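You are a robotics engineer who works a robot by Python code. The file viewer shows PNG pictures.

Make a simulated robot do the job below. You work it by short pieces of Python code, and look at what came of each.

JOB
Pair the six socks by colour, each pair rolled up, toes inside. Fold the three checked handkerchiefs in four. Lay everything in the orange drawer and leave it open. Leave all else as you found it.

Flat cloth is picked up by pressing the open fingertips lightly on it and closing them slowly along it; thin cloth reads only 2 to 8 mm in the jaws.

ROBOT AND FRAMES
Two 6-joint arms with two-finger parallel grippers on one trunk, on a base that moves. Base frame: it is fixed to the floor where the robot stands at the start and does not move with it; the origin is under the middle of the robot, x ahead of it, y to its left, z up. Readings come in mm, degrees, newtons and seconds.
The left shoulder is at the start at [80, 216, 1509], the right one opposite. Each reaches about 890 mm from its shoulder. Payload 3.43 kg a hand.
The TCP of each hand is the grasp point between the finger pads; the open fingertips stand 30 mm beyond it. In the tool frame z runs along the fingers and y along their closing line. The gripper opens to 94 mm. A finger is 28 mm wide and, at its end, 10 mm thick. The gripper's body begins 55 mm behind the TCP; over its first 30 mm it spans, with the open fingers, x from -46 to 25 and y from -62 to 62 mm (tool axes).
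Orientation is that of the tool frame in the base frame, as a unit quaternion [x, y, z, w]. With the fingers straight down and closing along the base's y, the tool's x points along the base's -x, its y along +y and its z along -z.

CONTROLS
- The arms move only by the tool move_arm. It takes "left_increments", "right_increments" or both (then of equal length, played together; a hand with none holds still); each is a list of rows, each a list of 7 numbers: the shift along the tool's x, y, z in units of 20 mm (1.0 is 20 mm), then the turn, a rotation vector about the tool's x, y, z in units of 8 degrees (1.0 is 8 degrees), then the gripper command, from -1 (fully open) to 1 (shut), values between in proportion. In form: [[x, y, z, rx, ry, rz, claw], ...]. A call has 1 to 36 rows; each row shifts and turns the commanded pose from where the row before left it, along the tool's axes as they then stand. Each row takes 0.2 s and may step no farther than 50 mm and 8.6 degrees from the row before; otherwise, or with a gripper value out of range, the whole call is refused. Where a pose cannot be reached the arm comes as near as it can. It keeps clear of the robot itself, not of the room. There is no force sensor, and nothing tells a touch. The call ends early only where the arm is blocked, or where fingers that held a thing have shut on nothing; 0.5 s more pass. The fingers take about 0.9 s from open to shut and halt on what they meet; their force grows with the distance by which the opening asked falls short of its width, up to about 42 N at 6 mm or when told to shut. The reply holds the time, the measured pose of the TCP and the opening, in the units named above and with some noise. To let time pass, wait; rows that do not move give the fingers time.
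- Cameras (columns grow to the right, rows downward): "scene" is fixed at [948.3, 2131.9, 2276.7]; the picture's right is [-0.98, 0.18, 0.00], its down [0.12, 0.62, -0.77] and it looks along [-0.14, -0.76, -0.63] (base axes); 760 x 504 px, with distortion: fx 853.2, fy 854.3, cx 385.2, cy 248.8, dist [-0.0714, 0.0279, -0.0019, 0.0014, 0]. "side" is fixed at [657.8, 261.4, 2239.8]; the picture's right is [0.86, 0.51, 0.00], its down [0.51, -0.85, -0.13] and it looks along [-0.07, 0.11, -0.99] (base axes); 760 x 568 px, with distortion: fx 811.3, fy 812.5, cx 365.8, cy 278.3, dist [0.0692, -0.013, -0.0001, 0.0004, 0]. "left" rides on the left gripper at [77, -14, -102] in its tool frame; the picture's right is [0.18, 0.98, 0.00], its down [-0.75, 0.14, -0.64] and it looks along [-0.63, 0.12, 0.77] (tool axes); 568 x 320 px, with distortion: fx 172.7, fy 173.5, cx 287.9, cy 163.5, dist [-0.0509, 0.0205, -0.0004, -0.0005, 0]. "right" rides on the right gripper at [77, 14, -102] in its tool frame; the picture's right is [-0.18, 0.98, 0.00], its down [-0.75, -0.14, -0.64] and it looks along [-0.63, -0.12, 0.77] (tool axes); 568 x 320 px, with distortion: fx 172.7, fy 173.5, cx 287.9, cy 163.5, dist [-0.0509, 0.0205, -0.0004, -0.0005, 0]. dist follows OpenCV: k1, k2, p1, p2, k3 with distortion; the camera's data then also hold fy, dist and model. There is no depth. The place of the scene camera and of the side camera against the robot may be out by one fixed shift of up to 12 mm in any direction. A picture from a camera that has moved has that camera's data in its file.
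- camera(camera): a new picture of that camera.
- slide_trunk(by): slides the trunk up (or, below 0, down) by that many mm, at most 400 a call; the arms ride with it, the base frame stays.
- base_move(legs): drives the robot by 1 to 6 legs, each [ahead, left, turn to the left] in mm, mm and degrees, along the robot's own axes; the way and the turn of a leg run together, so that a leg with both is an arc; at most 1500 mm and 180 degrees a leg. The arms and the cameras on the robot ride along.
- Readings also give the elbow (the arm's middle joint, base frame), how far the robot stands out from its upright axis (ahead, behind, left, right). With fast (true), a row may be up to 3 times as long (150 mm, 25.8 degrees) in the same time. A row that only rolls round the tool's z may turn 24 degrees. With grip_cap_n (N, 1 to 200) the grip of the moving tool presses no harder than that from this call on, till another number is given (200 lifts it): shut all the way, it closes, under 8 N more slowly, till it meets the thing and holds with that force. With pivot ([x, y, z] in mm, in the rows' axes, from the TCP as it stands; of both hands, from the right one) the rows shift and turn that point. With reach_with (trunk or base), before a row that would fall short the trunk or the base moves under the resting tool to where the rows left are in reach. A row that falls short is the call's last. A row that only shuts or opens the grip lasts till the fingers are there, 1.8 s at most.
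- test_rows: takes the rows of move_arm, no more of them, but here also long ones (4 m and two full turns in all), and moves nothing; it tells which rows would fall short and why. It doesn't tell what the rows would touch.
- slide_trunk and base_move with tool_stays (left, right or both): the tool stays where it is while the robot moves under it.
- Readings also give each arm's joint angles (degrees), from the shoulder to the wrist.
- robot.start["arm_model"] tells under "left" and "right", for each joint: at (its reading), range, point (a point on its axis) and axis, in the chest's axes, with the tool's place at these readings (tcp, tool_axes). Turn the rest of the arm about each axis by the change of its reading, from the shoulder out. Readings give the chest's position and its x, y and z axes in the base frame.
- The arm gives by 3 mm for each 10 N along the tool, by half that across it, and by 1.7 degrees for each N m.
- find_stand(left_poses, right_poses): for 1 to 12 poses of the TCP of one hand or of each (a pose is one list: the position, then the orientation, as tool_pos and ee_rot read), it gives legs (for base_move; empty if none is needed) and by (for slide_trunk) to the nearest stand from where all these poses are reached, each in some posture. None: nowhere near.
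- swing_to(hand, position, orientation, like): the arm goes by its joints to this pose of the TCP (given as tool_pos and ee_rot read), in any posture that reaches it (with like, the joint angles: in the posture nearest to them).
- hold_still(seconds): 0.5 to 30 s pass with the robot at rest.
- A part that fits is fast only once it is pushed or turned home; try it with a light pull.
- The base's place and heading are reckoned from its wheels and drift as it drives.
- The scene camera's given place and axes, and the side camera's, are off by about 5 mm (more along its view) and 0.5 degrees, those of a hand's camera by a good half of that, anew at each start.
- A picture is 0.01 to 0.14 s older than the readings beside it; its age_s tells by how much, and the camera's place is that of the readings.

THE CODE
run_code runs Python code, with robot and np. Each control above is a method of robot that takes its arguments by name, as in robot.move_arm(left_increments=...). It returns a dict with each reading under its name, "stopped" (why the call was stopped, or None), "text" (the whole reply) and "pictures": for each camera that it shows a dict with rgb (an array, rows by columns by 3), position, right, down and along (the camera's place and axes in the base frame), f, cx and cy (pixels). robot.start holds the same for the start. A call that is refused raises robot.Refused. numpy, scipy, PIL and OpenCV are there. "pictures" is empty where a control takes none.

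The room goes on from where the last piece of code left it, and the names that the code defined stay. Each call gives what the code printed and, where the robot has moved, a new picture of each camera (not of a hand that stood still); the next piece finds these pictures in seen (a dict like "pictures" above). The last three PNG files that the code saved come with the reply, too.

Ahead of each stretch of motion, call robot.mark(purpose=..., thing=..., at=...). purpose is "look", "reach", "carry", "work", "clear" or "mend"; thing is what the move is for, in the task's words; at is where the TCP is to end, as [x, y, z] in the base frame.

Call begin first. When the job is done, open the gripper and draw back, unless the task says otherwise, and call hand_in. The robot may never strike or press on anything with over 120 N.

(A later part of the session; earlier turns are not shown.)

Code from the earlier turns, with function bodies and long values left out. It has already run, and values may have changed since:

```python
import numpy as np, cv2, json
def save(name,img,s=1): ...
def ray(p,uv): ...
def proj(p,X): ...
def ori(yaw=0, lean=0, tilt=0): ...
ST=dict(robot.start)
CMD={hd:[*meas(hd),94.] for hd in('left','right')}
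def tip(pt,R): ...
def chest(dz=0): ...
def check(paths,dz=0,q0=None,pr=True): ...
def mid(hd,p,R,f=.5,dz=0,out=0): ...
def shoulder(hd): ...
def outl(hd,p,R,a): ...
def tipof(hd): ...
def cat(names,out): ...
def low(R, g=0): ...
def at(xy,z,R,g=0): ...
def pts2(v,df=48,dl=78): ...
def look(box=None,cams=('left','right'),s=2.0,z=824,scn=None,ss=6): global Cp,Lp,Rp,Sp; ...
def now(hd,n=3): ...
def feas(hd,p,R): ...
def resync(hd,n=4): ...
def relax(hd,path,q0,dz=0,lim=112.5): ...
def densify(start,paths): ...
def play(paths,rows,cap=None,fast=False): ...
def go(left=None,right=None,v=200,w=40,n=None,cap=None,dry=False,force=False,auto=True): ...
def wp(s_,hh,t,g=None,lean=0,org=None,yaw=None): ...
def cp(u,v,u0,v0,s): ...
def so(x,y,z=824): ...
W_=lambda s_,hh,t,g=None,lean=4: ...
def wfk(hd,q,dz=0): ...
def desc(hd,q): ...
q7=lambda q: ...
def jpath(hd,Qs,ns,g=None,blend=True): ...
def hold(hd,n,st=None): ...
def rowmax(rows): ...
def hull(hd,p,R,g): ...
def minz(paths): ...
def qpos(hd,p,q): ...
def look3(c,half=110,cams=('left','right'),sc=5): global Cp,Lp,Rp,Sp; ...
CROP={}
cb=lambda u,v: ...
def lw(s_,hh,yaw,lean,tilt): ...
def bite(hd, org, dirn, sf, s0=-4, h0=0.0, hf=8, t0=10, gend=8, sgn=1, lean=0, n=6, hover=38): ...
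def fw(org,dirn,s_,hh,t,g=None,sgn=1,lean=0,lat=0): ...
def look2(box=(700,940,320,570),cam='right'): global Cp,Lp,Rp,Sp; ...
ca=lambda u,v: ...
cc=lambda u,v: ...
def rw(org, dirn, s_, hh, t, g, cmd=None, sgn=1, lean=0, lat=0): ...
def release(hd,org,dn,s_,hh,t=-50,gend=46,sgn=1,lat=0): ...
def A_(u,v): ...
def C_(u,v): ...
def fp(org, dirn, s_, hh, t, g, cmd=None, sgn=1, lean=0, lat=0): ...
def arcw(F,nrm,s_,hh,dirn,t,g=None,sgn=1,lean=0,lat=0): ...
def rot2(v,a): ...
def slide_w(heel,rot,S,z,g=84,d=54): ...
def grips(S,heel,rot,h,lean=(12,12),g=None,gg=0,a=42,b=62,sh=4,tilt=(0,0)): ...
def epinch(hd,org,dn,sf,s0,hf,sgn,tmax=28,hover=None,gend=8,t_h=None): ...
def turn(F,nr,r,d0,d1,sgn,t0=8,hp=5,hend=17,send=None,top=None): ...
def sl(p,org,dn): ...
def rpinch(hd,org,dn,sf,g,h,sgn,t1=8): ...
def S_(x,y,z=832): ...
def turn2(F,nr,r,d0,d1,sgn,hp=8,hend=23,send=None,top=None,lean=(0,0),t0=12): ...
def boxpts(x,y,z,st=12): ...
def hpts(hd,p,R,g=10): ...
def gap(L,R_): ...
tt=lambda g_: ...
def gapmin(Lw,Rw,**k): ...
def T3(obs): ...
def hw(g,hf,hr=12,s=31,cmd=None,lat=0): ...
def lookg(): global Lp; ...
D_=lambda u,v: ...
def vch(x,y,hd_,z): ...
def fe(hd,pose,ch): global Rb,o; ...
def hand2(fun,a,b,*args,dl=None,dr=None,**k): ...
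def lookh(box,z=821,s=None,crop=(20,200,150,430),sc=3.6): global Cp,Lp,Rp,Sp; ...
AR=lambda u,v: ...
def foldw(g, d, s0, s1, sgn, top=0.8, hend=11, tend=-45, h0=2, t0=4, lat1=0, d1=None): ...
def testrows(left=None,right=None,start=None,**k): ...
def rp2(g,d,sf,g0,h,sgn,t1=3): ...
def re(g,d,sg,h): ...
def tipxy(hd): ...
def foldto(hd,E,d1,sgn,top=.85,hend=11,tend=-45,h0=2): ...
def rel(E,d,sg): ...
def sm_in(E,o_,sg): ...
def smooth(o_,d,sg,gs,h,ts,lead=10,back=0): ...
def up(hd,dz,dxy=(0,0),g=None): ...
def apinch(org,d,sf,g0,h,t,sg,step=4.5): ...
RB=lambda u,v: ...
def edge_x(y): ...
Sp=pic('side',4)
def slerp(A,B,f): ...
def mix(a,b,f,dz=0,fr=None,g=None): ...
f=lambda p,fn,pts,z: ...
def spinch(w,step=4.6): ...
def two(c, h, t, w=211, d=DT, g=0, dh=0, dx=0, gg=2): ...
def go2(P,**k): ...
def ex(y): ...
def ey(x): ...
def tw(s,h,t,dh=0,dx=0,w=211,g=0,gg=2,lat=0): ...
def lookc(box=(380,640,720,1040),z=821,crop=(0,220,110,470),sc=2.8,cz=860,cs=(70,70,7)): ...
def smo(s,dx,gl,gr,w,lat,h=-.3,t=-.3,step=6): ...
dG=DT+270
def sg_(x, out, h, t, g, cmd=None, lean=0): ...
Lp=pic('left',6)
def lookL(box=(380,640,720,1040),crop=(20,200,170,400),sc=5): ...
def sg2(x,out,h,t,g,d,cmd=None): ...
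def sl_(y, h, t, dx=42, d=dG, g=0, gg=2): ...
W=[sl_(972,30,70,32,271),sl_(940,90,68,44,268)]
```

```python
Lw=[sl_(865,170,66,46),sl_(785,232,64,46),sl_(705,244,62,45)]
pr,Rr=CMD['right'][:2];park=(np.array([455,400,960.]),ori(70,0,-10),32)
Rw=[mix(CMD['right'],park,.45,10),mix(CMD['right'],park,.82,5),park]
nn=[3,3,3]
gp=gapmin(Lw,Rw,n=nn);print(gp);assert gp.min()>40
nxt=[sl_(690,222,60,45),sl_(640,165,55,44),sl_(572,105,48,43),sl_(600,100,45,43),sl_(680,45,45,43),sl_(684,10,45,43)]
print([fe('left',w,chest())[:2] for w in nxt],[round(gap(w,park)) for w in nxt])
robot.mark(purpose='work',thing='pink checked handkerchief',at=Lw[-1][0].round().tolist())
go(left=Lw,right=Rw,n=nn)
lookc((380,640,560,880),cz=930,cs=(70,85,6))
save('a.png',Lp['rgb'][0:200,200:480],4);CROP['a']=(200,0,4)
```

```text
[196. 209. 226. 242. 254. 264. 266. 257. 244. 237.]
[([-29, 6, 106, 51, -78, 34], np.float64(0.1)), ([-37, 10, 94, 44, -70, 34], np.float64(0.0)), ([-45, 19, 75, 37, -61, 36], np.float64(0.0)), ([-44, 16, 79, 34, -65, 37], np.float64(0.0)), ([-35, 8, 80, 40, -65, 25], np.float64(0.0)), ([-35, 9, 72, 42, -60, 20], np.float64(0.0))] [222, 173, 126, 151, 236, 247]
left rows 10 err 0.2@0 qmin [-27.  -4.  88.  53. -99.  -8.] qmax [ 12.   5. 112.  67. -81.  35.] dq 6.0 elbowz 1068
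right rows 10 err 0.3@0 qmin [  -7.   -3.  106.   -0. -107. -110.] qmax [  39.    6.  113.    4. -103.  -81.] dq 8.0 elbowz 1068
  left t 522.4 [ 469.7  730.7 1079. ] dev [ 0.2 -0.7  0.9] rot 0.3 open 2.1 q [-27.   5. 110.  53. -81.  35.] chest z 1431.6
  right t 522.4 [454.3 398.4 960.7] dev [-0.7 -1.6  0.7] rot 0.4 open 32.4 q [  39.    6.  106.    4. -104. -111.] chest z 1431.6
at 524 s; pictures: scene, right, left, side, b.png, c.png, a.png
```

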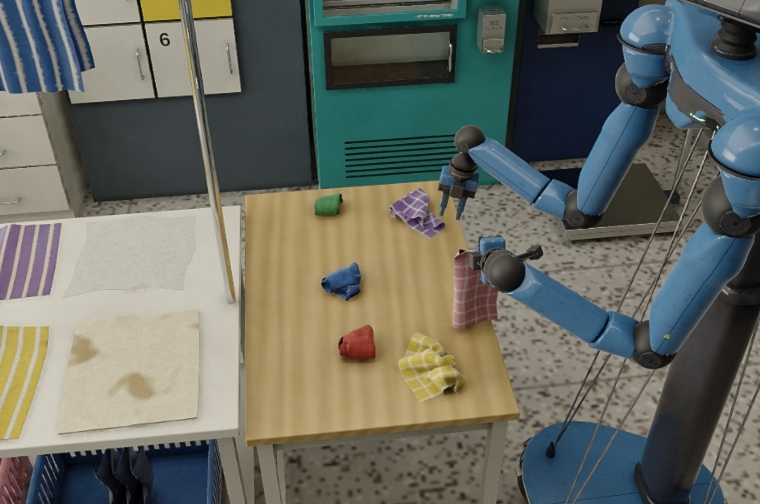

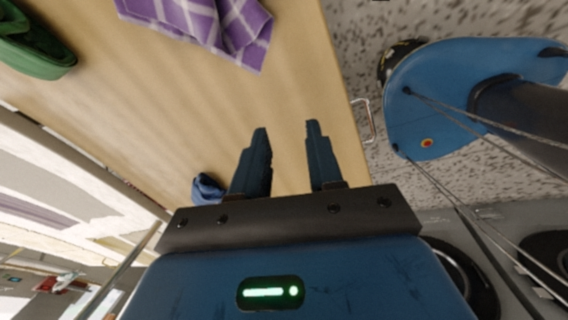

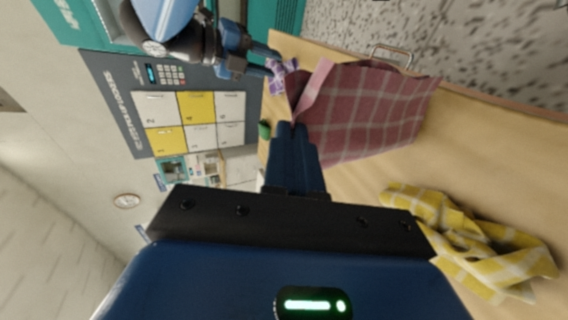

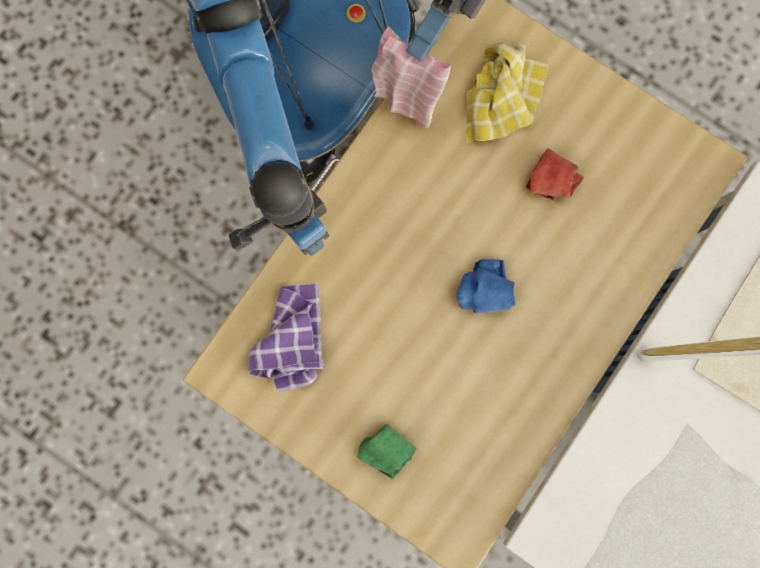

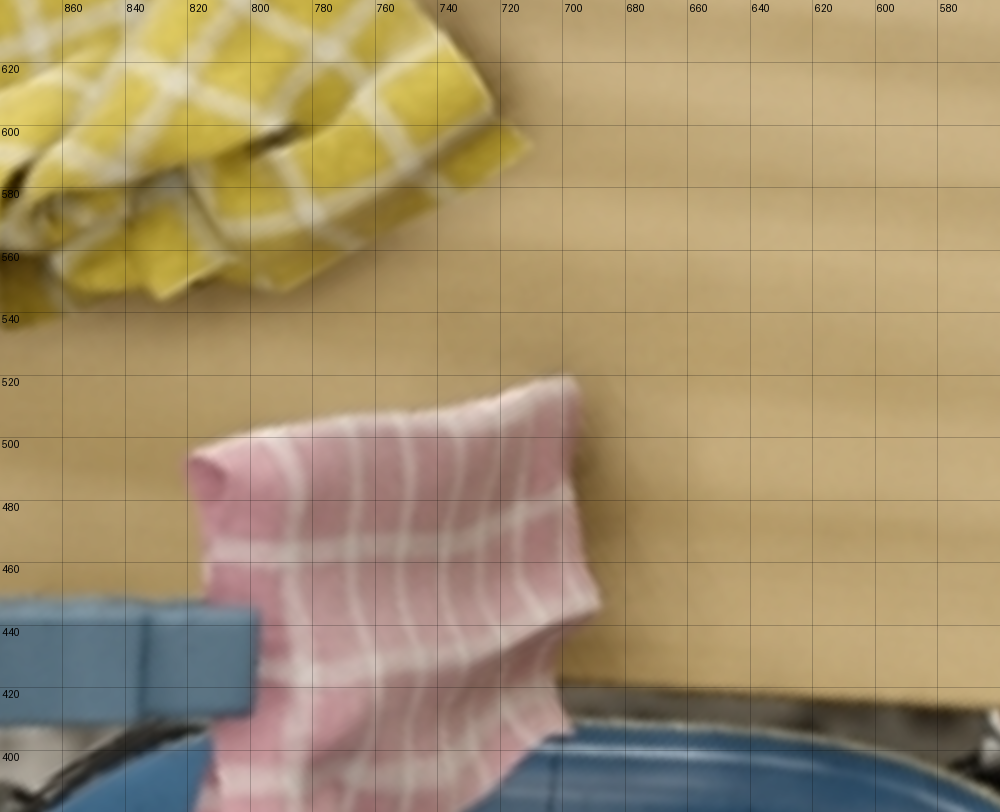

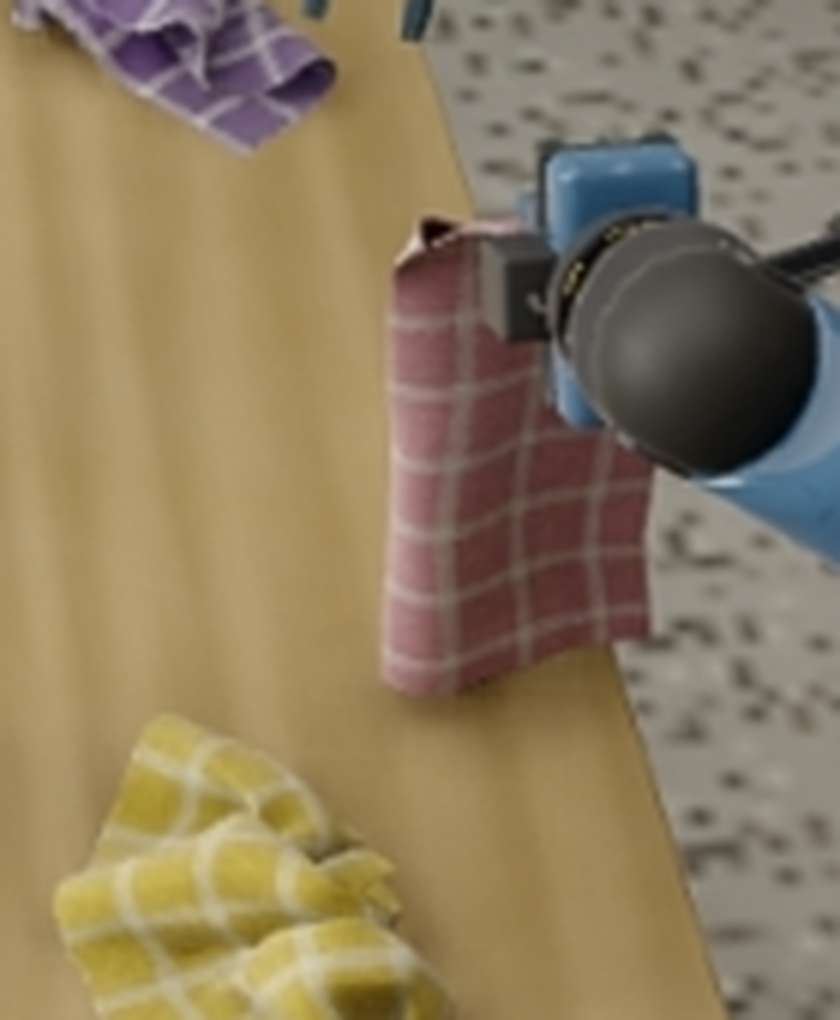

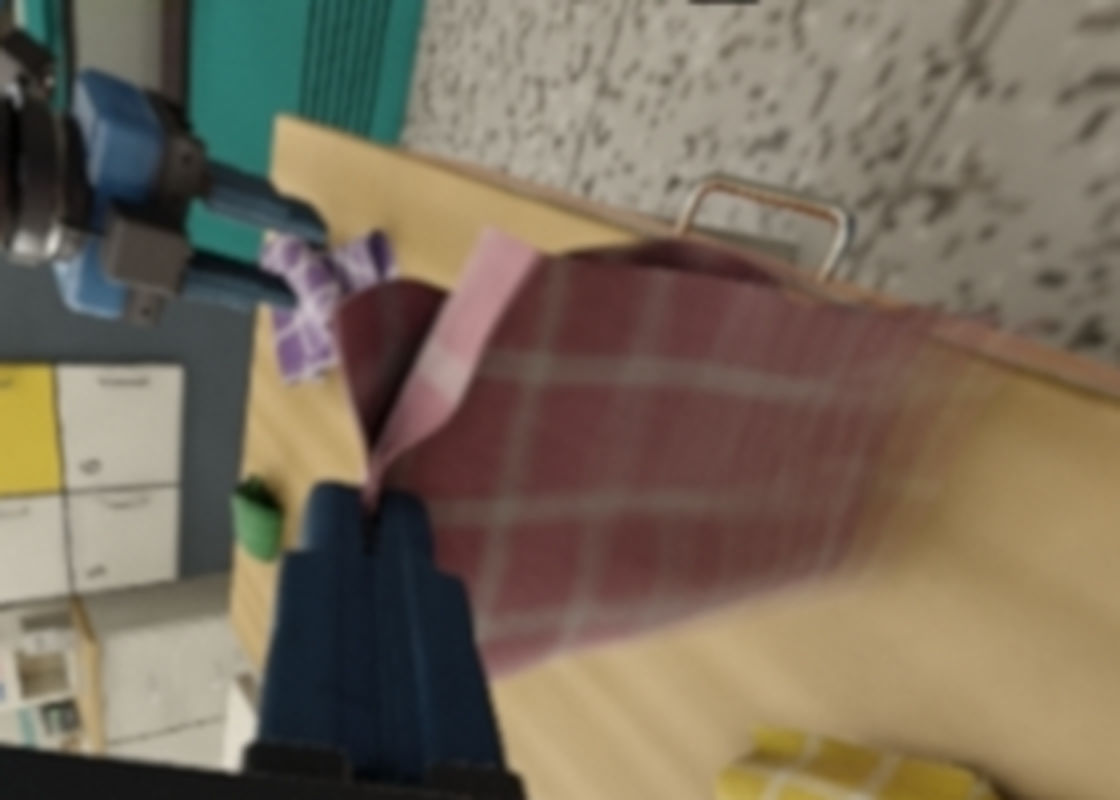

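```python
Lw=[sl_(688,222,60,43),sl_(655,186,56,42),sl_(600,135,52,42),sl_(548,98,48,42)]
robot.mark(purpose='work',thing='pink checked handkerchief',at=Lw[-1][0].round().tolist())
go(left=Lw,n=[2,2,3,3])
lookc((380,600,480,780),cz=860,cs=(60,70,7))
save('a.png',Lp['rgb'][0:200,230:510],4);CROP['a']=(230,0,4)
```

```text
left rows 10 err 0.2@0 qmin [-48.   5.  69.  37. -80.  34.] qmax [-28.  22. 109.  52. -57.  36.] dq 7.0 elbowz 1074
  left t 527.3 [457.7 569.  938.9] dev [ 0.4 -1.3  0.8] rot 0.1 open 2.1 q [-48.  22.  69.  37. -58.  37.] chest z 1431.6
at 528 s; pictures: scene, left, side, b.png, c.png, a.png
```

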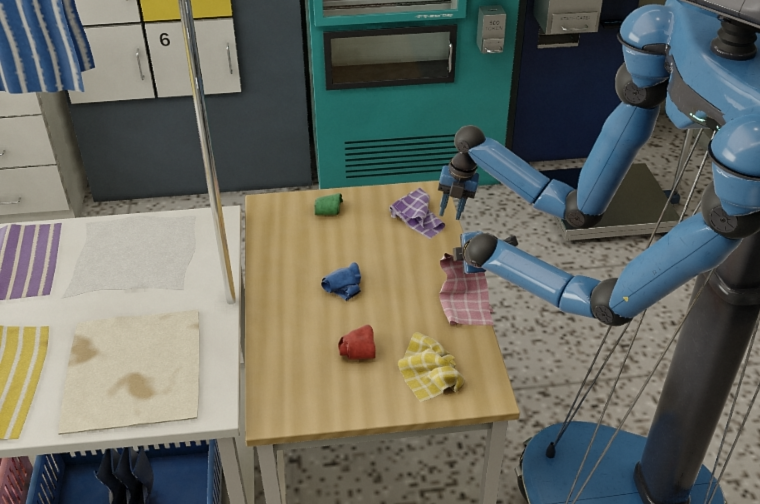

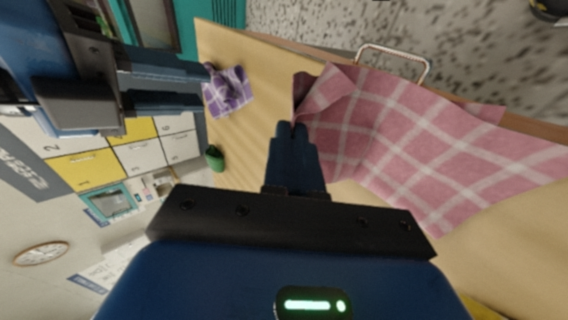

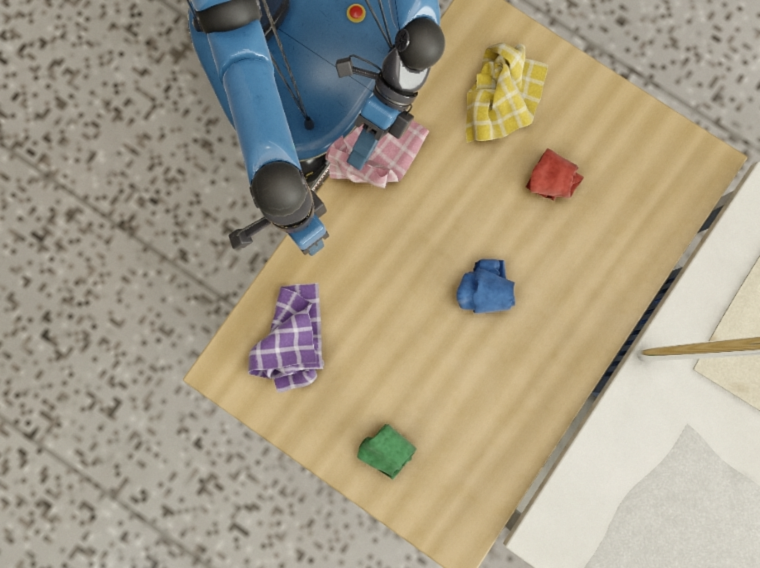

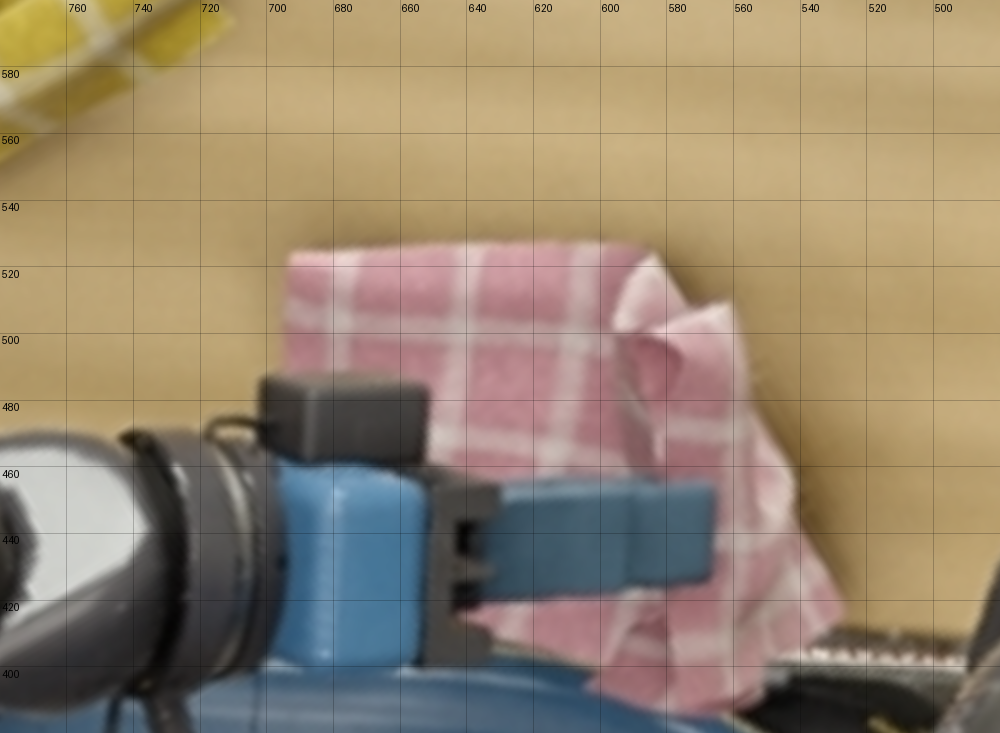

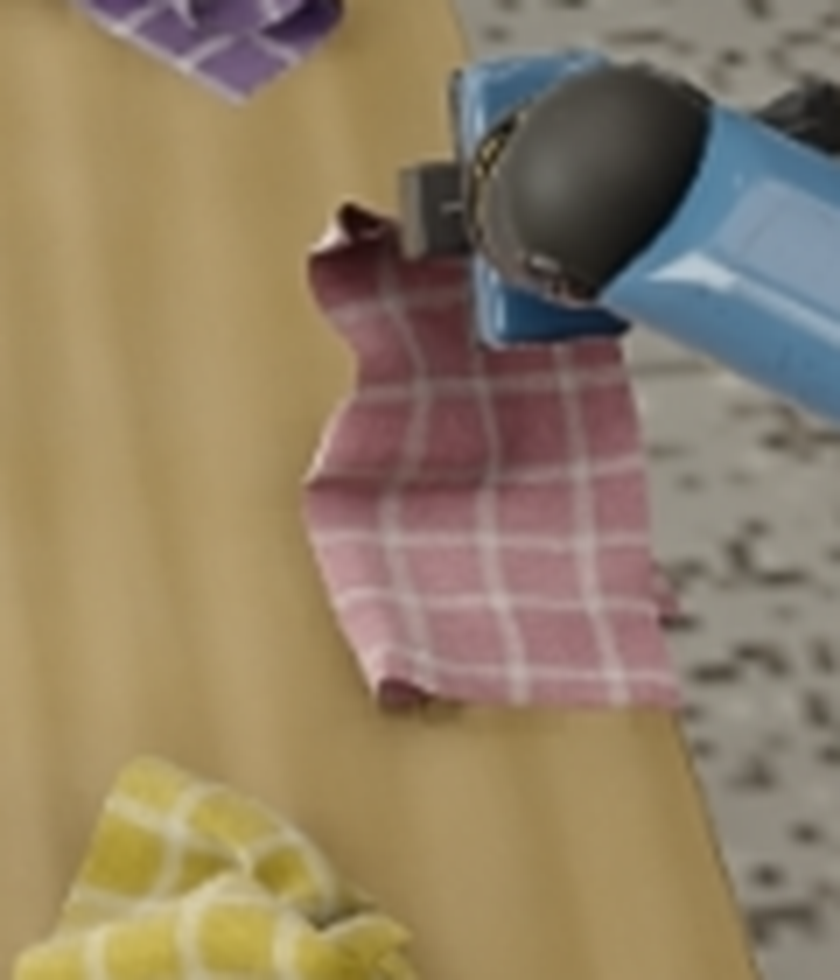

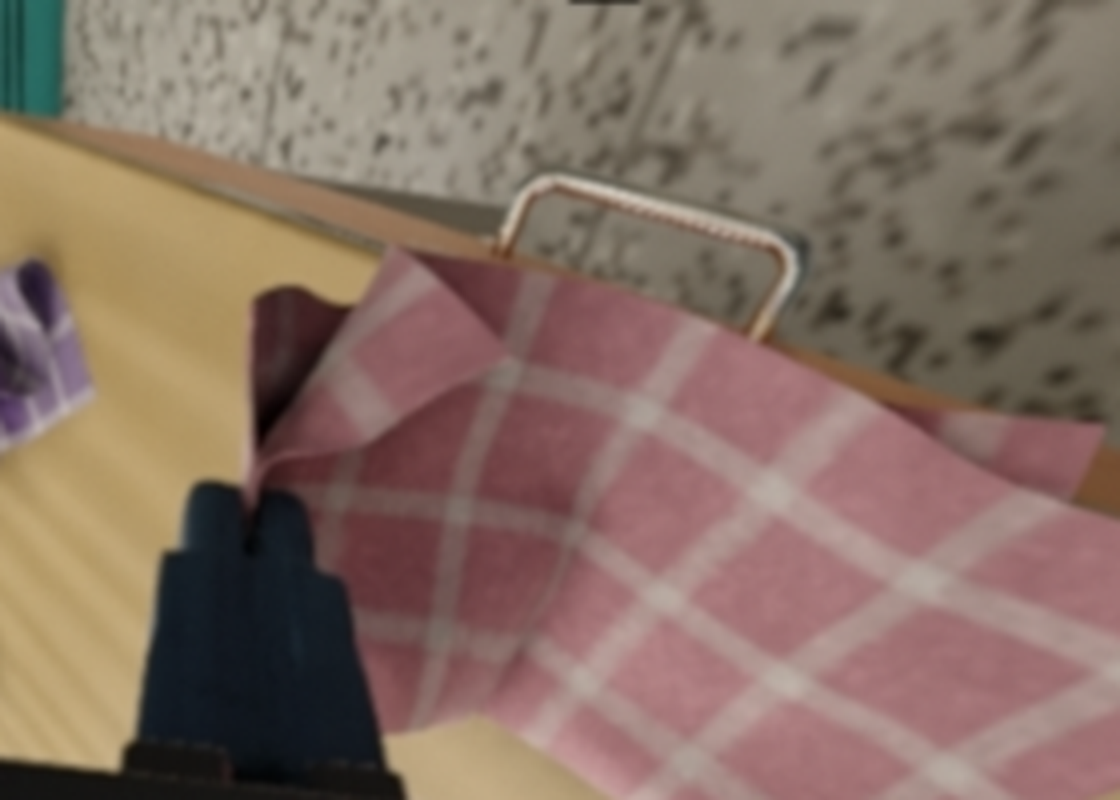

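```python
Lw=[sl_(600,150,52,42),sl_(655,208,56,42),sl_(640,213,56,42),sl_(590,200,54,42),sl_(535,168,52,42)]
pk2=(np.array([450,335,975.]),ori(66,0,-10),32)
Rw=[mix(CMD['right'],pk2,f_) for f_ in (.1,.3,.5,.8,1)]
nn=[2,2,1,2,2]
gp=gapmin(Lw,Rw,n=nn);print(gp);assert gp.min()>40
robot.mark(purpose='mend',thing='pink checked handkerchief',at=Lw[-1][0].round().tolist())
go(left=Lw,right=Rw,n=nn)
lookc((380,600,440,740),cz=880,cs=(60,70,7))
save('a.png',Lp['rgb'][0:200,230:510],4);CROP['a']=(230,0,4)
```

```text
[117. 141. 177. 204. 201. 188. 170. 145. 130.]
left rows 9 err 0.0@1 qmin [-48.   9.  76.  37. -76.  36.] qmax [-35.  22. 102.  45. -61.  42.] dq 11.0 elbowz 1079
right rows 9 err 0.3@4 qmin [  39.    6.  100.    4. -104. -113.] qmax [  45.   13.  106.    4. -103. -110.] dq 1.0 elbowz 1076
  left t 530.0 [ 457.1  557.9 1008. ] dev [ 0.5 -0.7  1.5] rot 0.4 open 2.1 q [-48.  22.  79.  37. -63.  41.] chest z 1431.6
  right t 530.0 [449.2 333.8 976. ] dev [-0.8 -1.2  1. ] rot 0.2 open 32.4 q [  46.   13.  100.    4. -104. -113.] chest z 1431.6
at 530 s; pictures: scene, right, left, side, b.png, c.png, a.png
```

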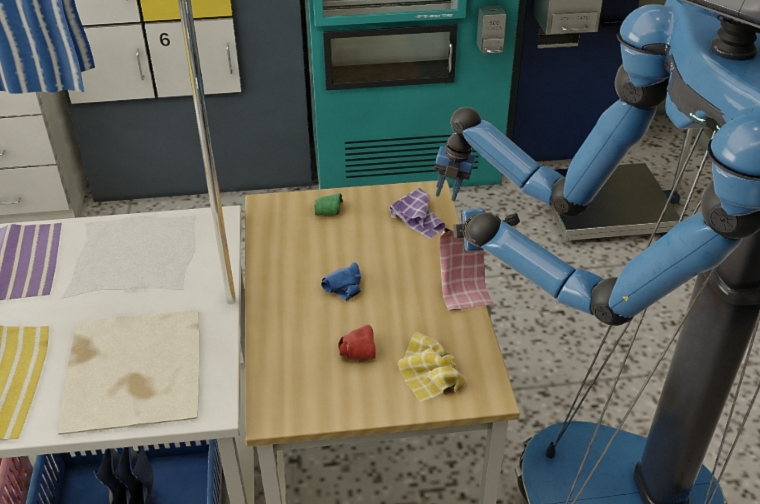

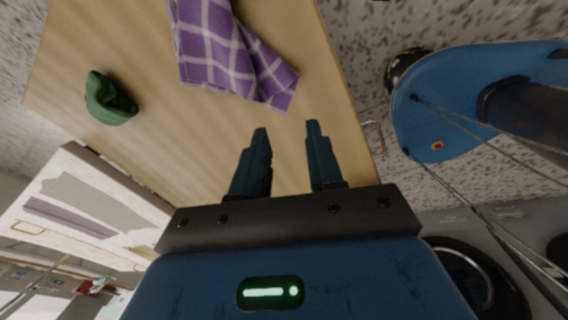

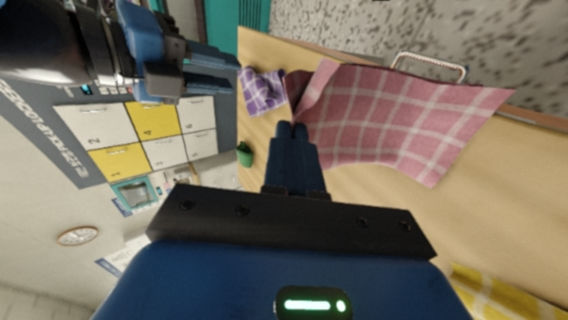

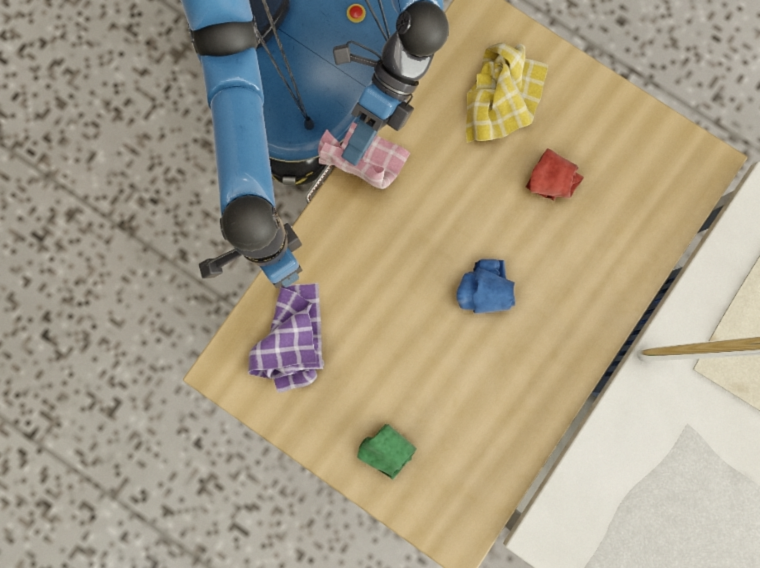

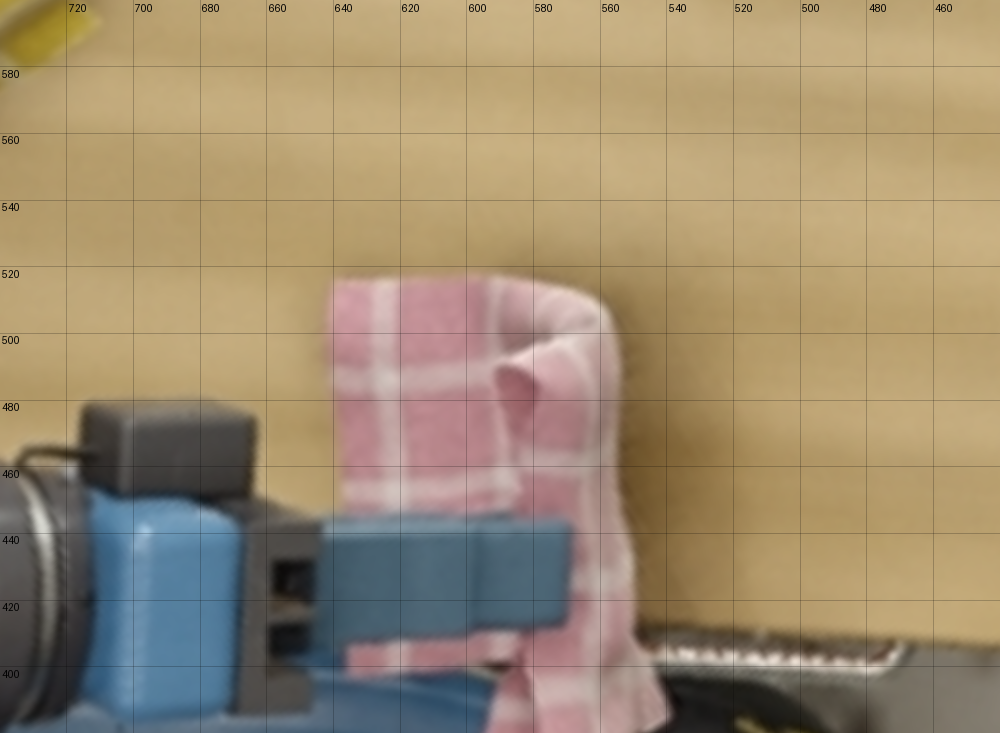

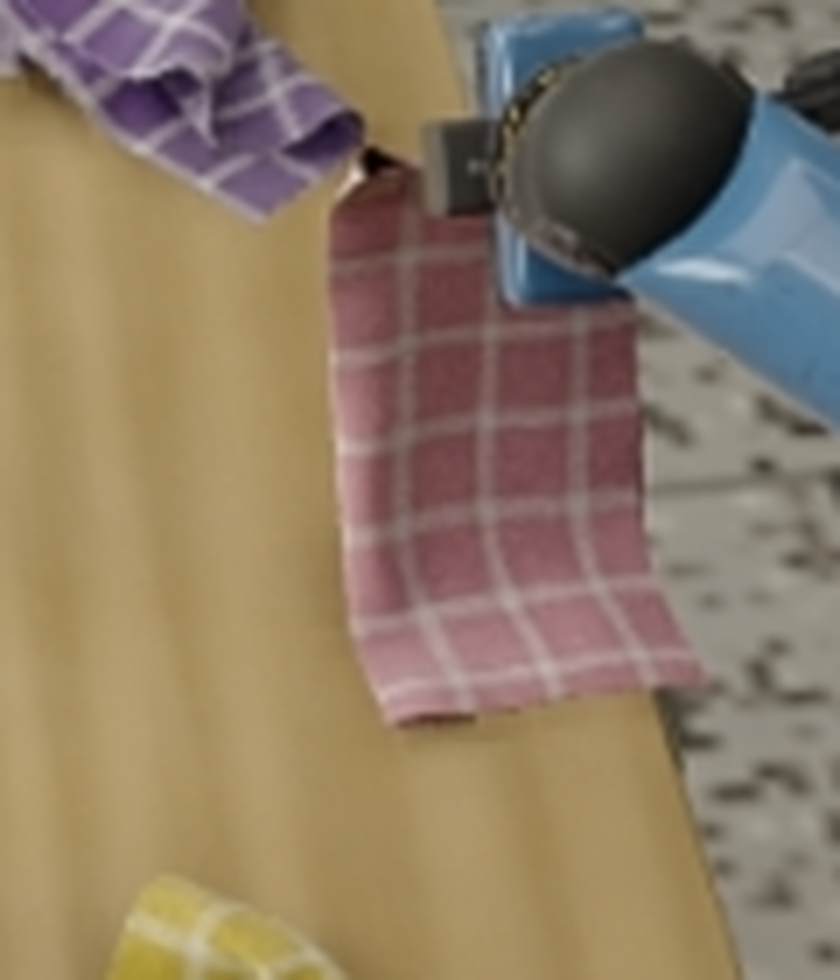

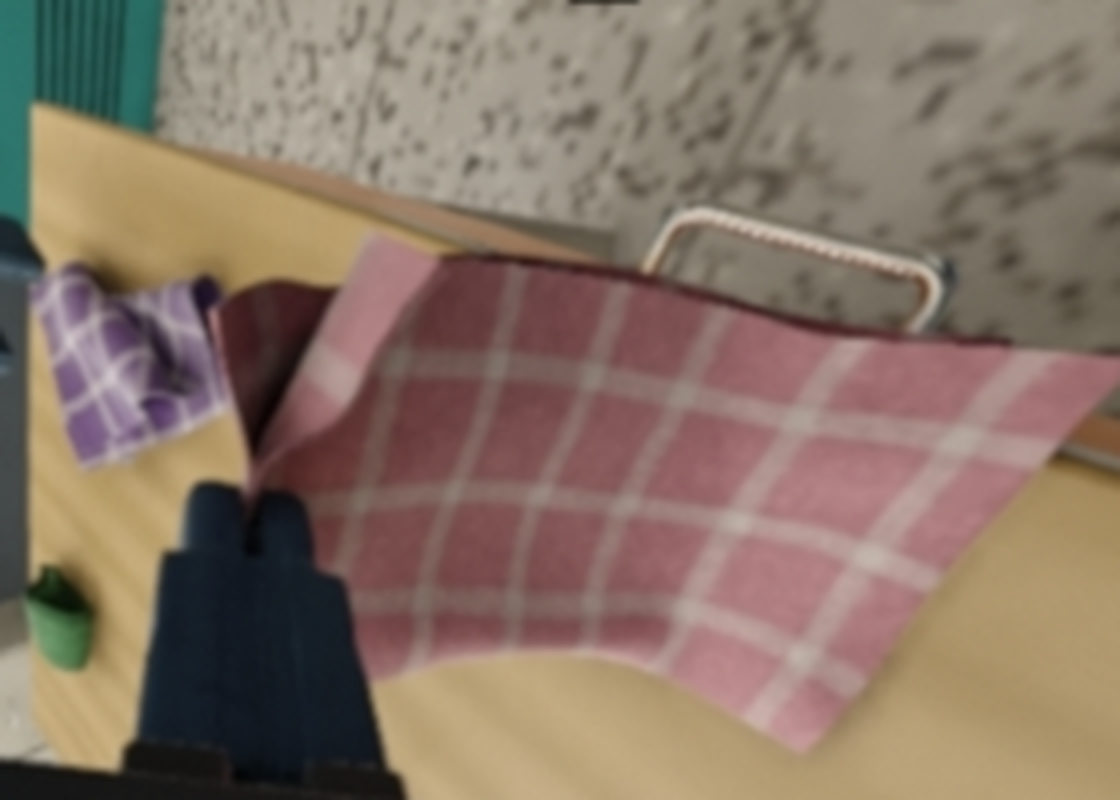

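```python
Lw=[sl_(498,134,50,42),sl_(466,100,48,42),sl_(490,97,48,42),sl_(535,94,49,42)]
Rw=[CMD['right']]*4
gp=gapmin(Lw,[tuple(w) for w in Rw],n=[2,2,1,2]);print(gp);assert gp.min()>30
robot.mark(purpose='work',thing='pink checked handkerchief',at=Lw[-1][0].round().tolist())
go(left=Lw,n=[2,2,1,2])
lookc((360,580,440,740),cz=860,cs=(60,60,8))
save('a.png',Lp['rgb'][0:230,230:540],3.6);CROP['a']=(230,0,3.6)
```

```text
[119. 107.  99.  87. 110. 139. 157.]
left rows 7 err 0.0@2 qmin [-53.  23.  46.  36. -61.  35.] qmax [-48.  35.  74.  38. -47.  41.] dq 10.0 elbowz 1114
  left t 532.3 [458.1 556.7 934.7] dev [ 1.5 -0.9  1. ] rot 0.2 open 2.1 q [-48.  24.  65.  38. -55.  35.] chest z 1431.6
at 532 s; pictures: scene, left, side, b.png, c.png, a.png
```

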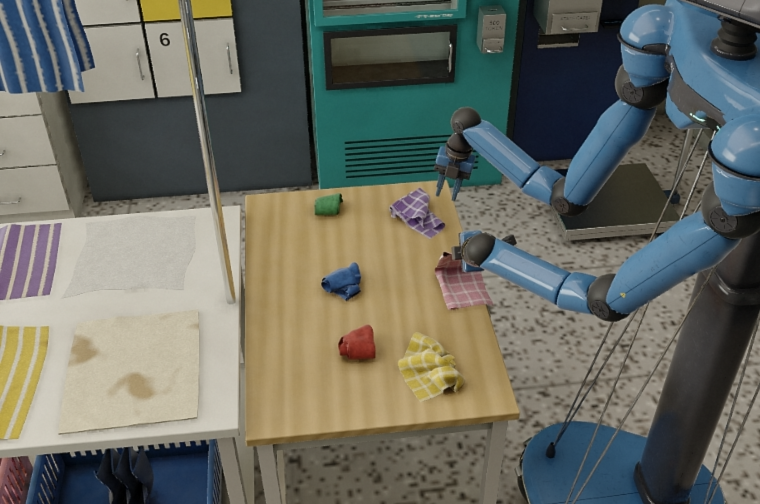

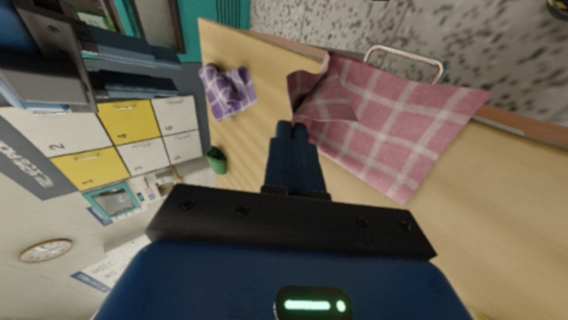

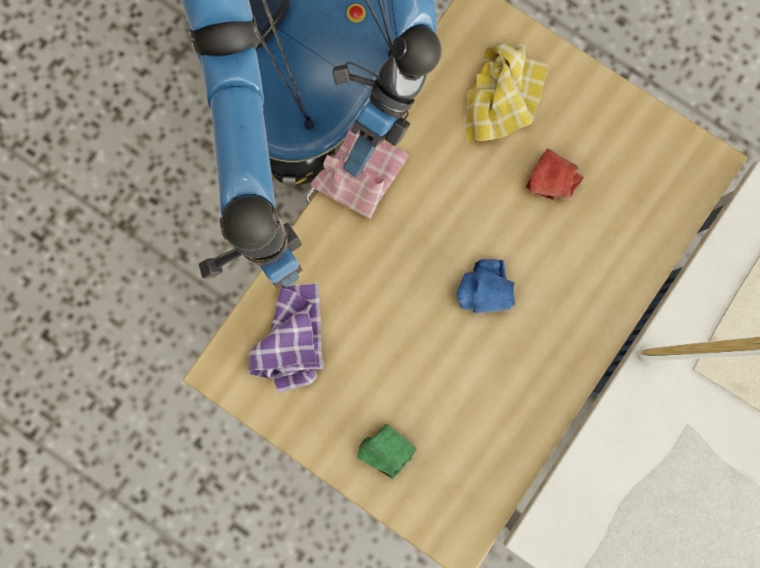

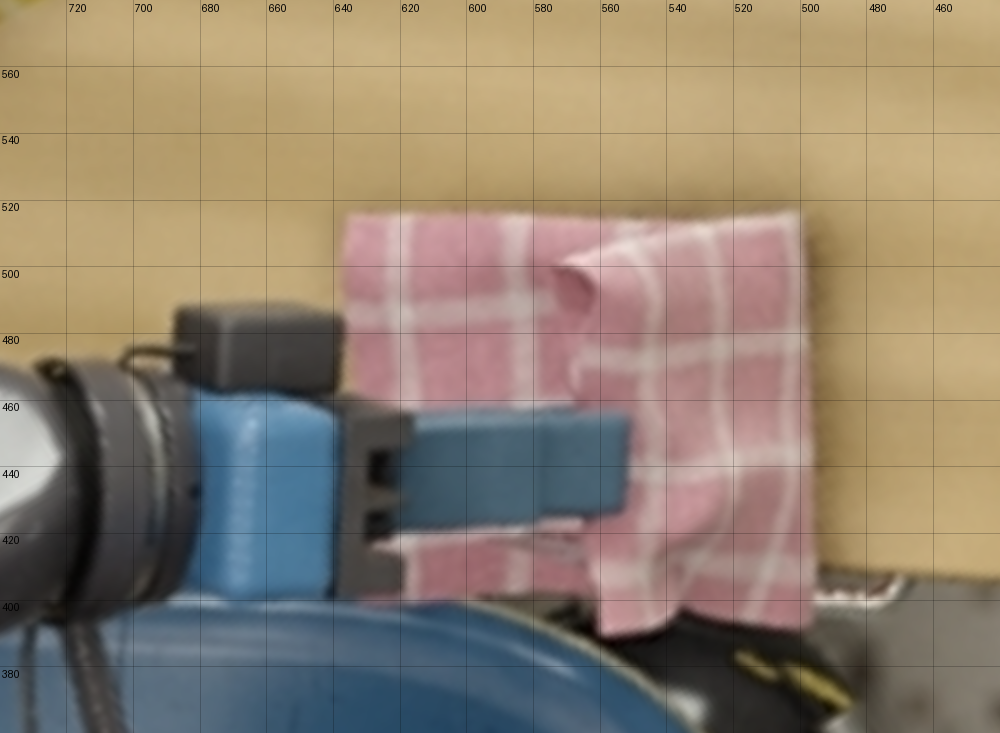

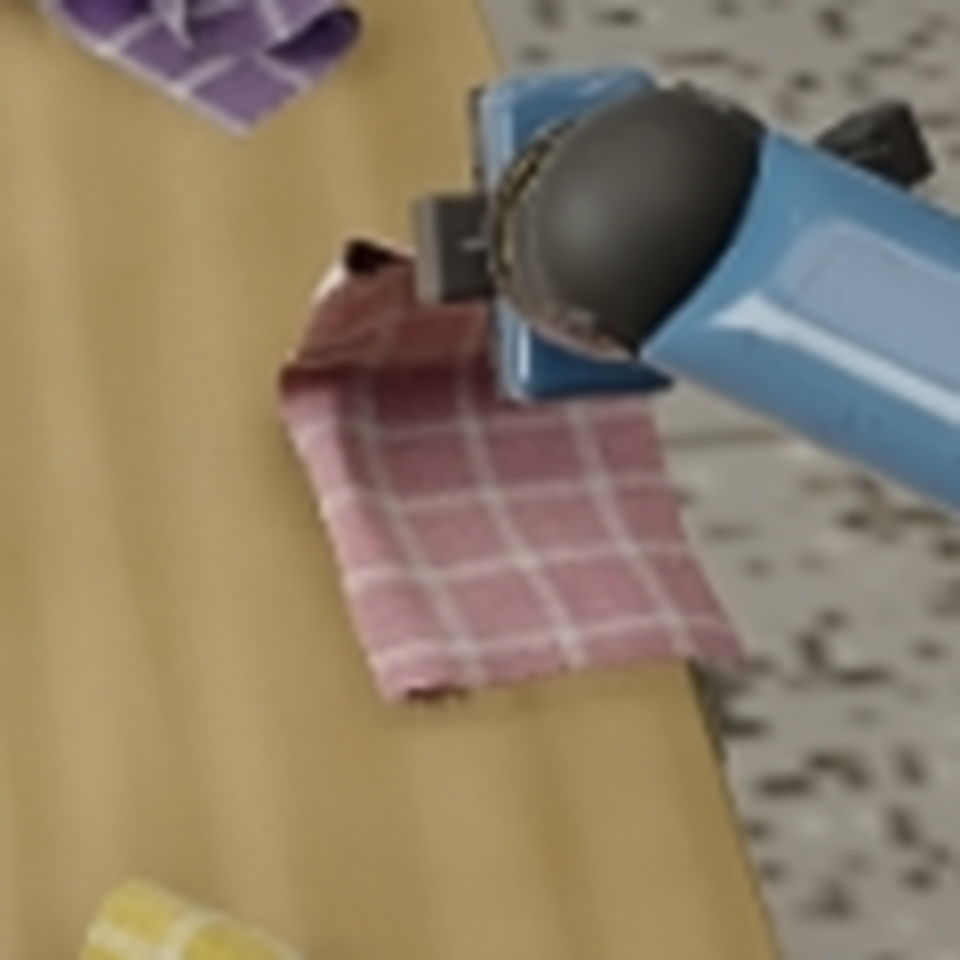

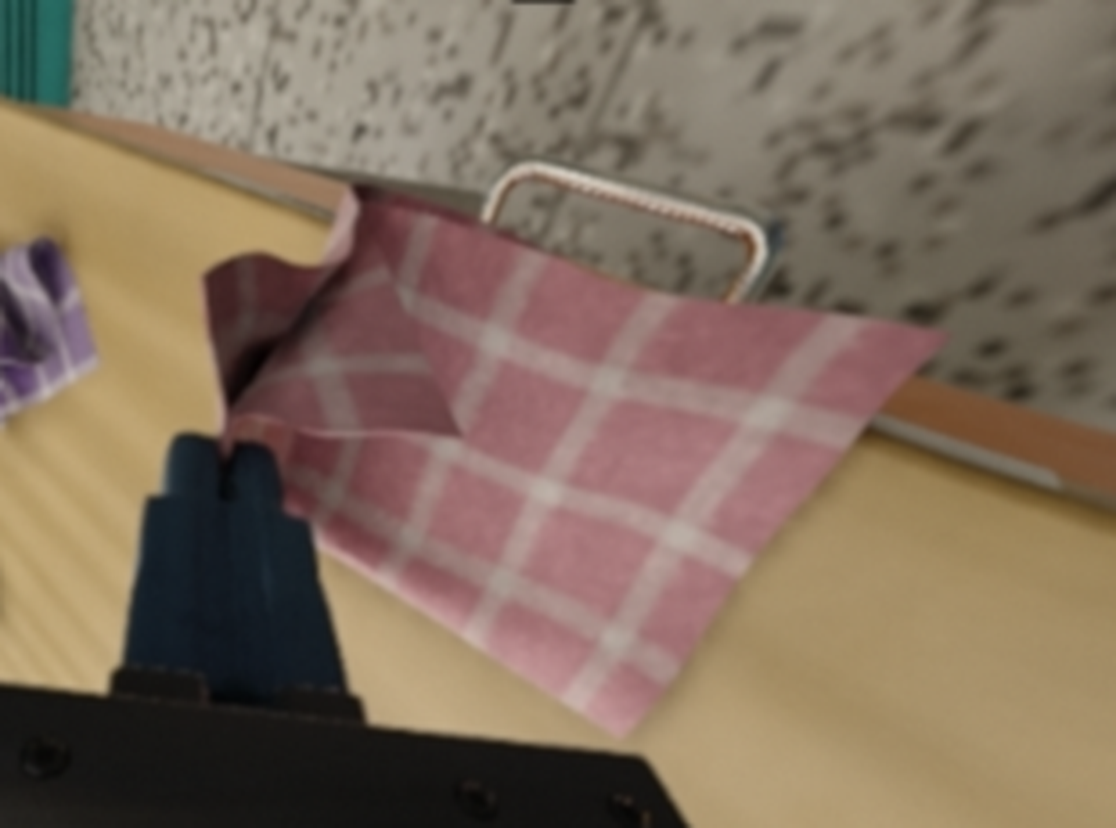

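```python
p,R=CMD['left'][:2];J=p+R@np.array([14,0,14]);print('jaw side',J,'tip',p+30*R[:,2])
c=np.array(Lp['position'])
for nm,q in (('ear',(465,438)),('ear edge mid',(330,432)),('top corner',(205,272)),('ear2',(385,268))):
    r_=ray(Lp,A_(*q));r_=r_[1] if isinstance(r_,tuple) else r_;r_=r_/np.linalg.norm(r_)
    ts=np.arange(60,220,10);print(nm,[((c+t*r_).round().astype(int).tolist(),int(np.linalg.norm(c+t*r_-J))) for t in ts if np.linalg.norm(c+t*r_-J)<62])
print(f(Lp,A_,[(950,335),(870,425),(748,575),(625,735)],823))
u,v=proj(Sp,np.array([430,560,880.])).astype(int);save('b.png',Sp['rgb'][v-50:v+50,u-50:u+55],10)
```

```text
jaw side [442.  547.9 924.5] tip [455.2 535.  914. ]
ear [([412, 597, 940], 59), ([415, 593, 931], 53), ([418, 590, 922], 48), ([422, 586, 913], 45), ([425, 583, 904], 43), ([428, 579, 896], 45), ([431, 576, 887], 48), ([434, 572, 878], 53), ([437, 569, 869], 59)]
ear edge mid [([412, 589, 956], 59), ([416, 584, 948], 50), ([419, 579, 940], 41), ([423, 574, 932], 33), ([426, 569, 924], 25), ([430, 563, 917], 21), ([433, 558, 909], 20), ([437, 553, 901], 24), ([441, 548, 893], 31), ([444, 543, 885], 39), ([448, 538, 878], 48), ([451, 533, 870], 57)]
top corner [([401, 567, 957], 55), ([403, 560, 950], 48), ([405, 553, 943], 41), ([407, 546, 937], 37), ([408, 539, 930], 35), ([410, 531, 923], 35), ([412, 524, 916], 39), ([414, 517, 910], 44), ([415, 510, 903], 51), ([417, 502, 896], 58)]
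ear2 [([397, 582, 943], 59), ([399, 577, 935], 53), ([400, 572, 927], 48), ([401, 566, 918], 45), ([402, 561, 910], 44), ([404, 556, 902], 45), ([405, 550, 893], 48), ([406, 545, 885], 53), ([408, 540, 877], 59)]
[[397.7, 631.2], [415.6, 630.9], [454.2, 631.3], [513.0, 633.1]]
at 532 s; pictures: b.png
```

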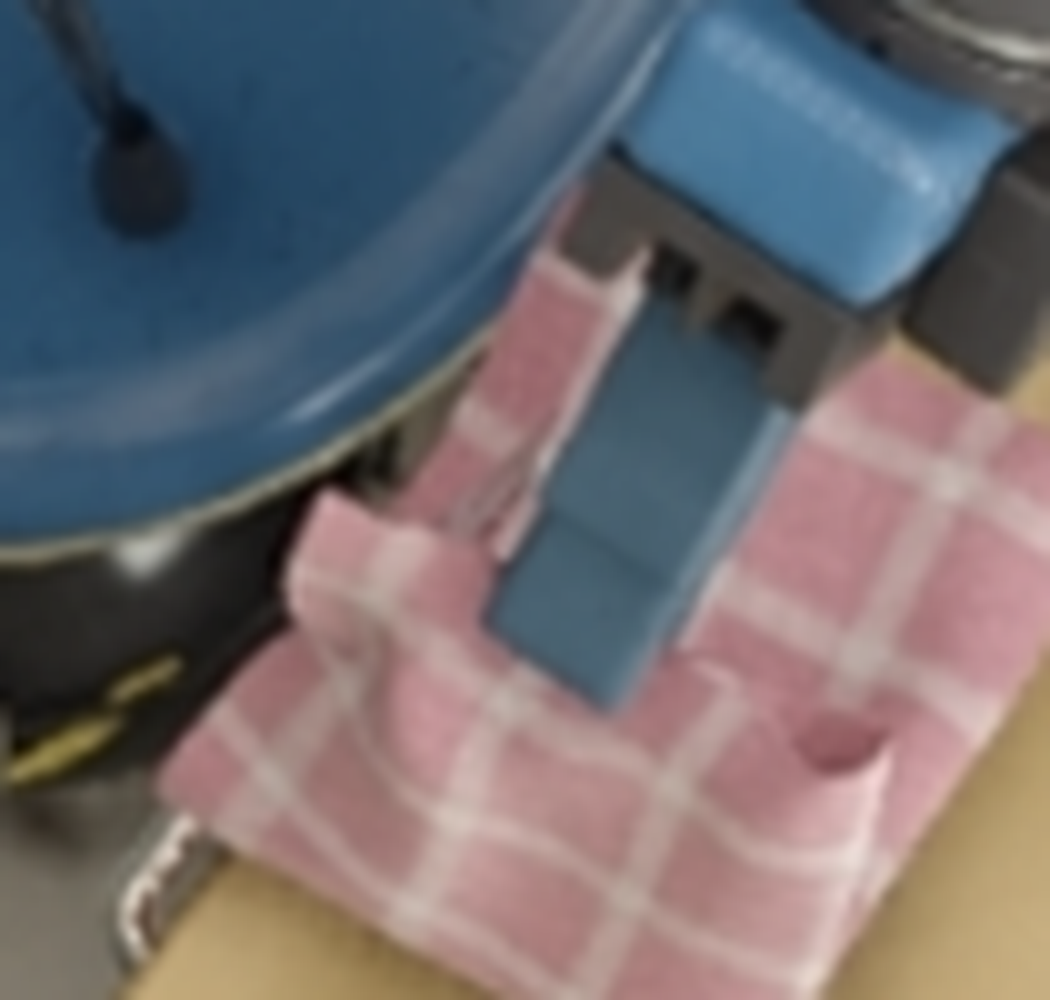

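```python
def sx(x,y,h,t,d=269,g=0):
    w=fw((x,y),d,0,h,t,2,-1);return (w[0],w[1],g)
Lw=[sx(455,578,78,52),sx(453,612,54,54),sx(452,622,36,54),sx(457,616,11,51)]
robot.mark(purpose='work',thing='pink checked handkerchief',at=Lw[-1][0].round().tolist())
go(left=Lw,n=[2,2,1,3])
lookc((360,580,460,720),cz=840,cs=(55,55,9))
save('a.png',Lp['rgb'][0:230,200:480],4);CROP['a']=(200,0,4)
```

```text
left rows 8 err 0.3@5 qmin [-47.  11.  62.  40. -54.  18.] qmax [-41.  20.  73.  51. -48.  34.] dq 4.0 elbowz 1083
  left t 534.2 [458.9 638.7 851. ] dev [ 1.5 -0.6  1.1] rot 0.3 open 2.1 q [-42.  15.  62.  50. -48.  18.] chest z 1431.6
at 534 s; pictures: scene, left, side, b.png, c.png, a.png
```

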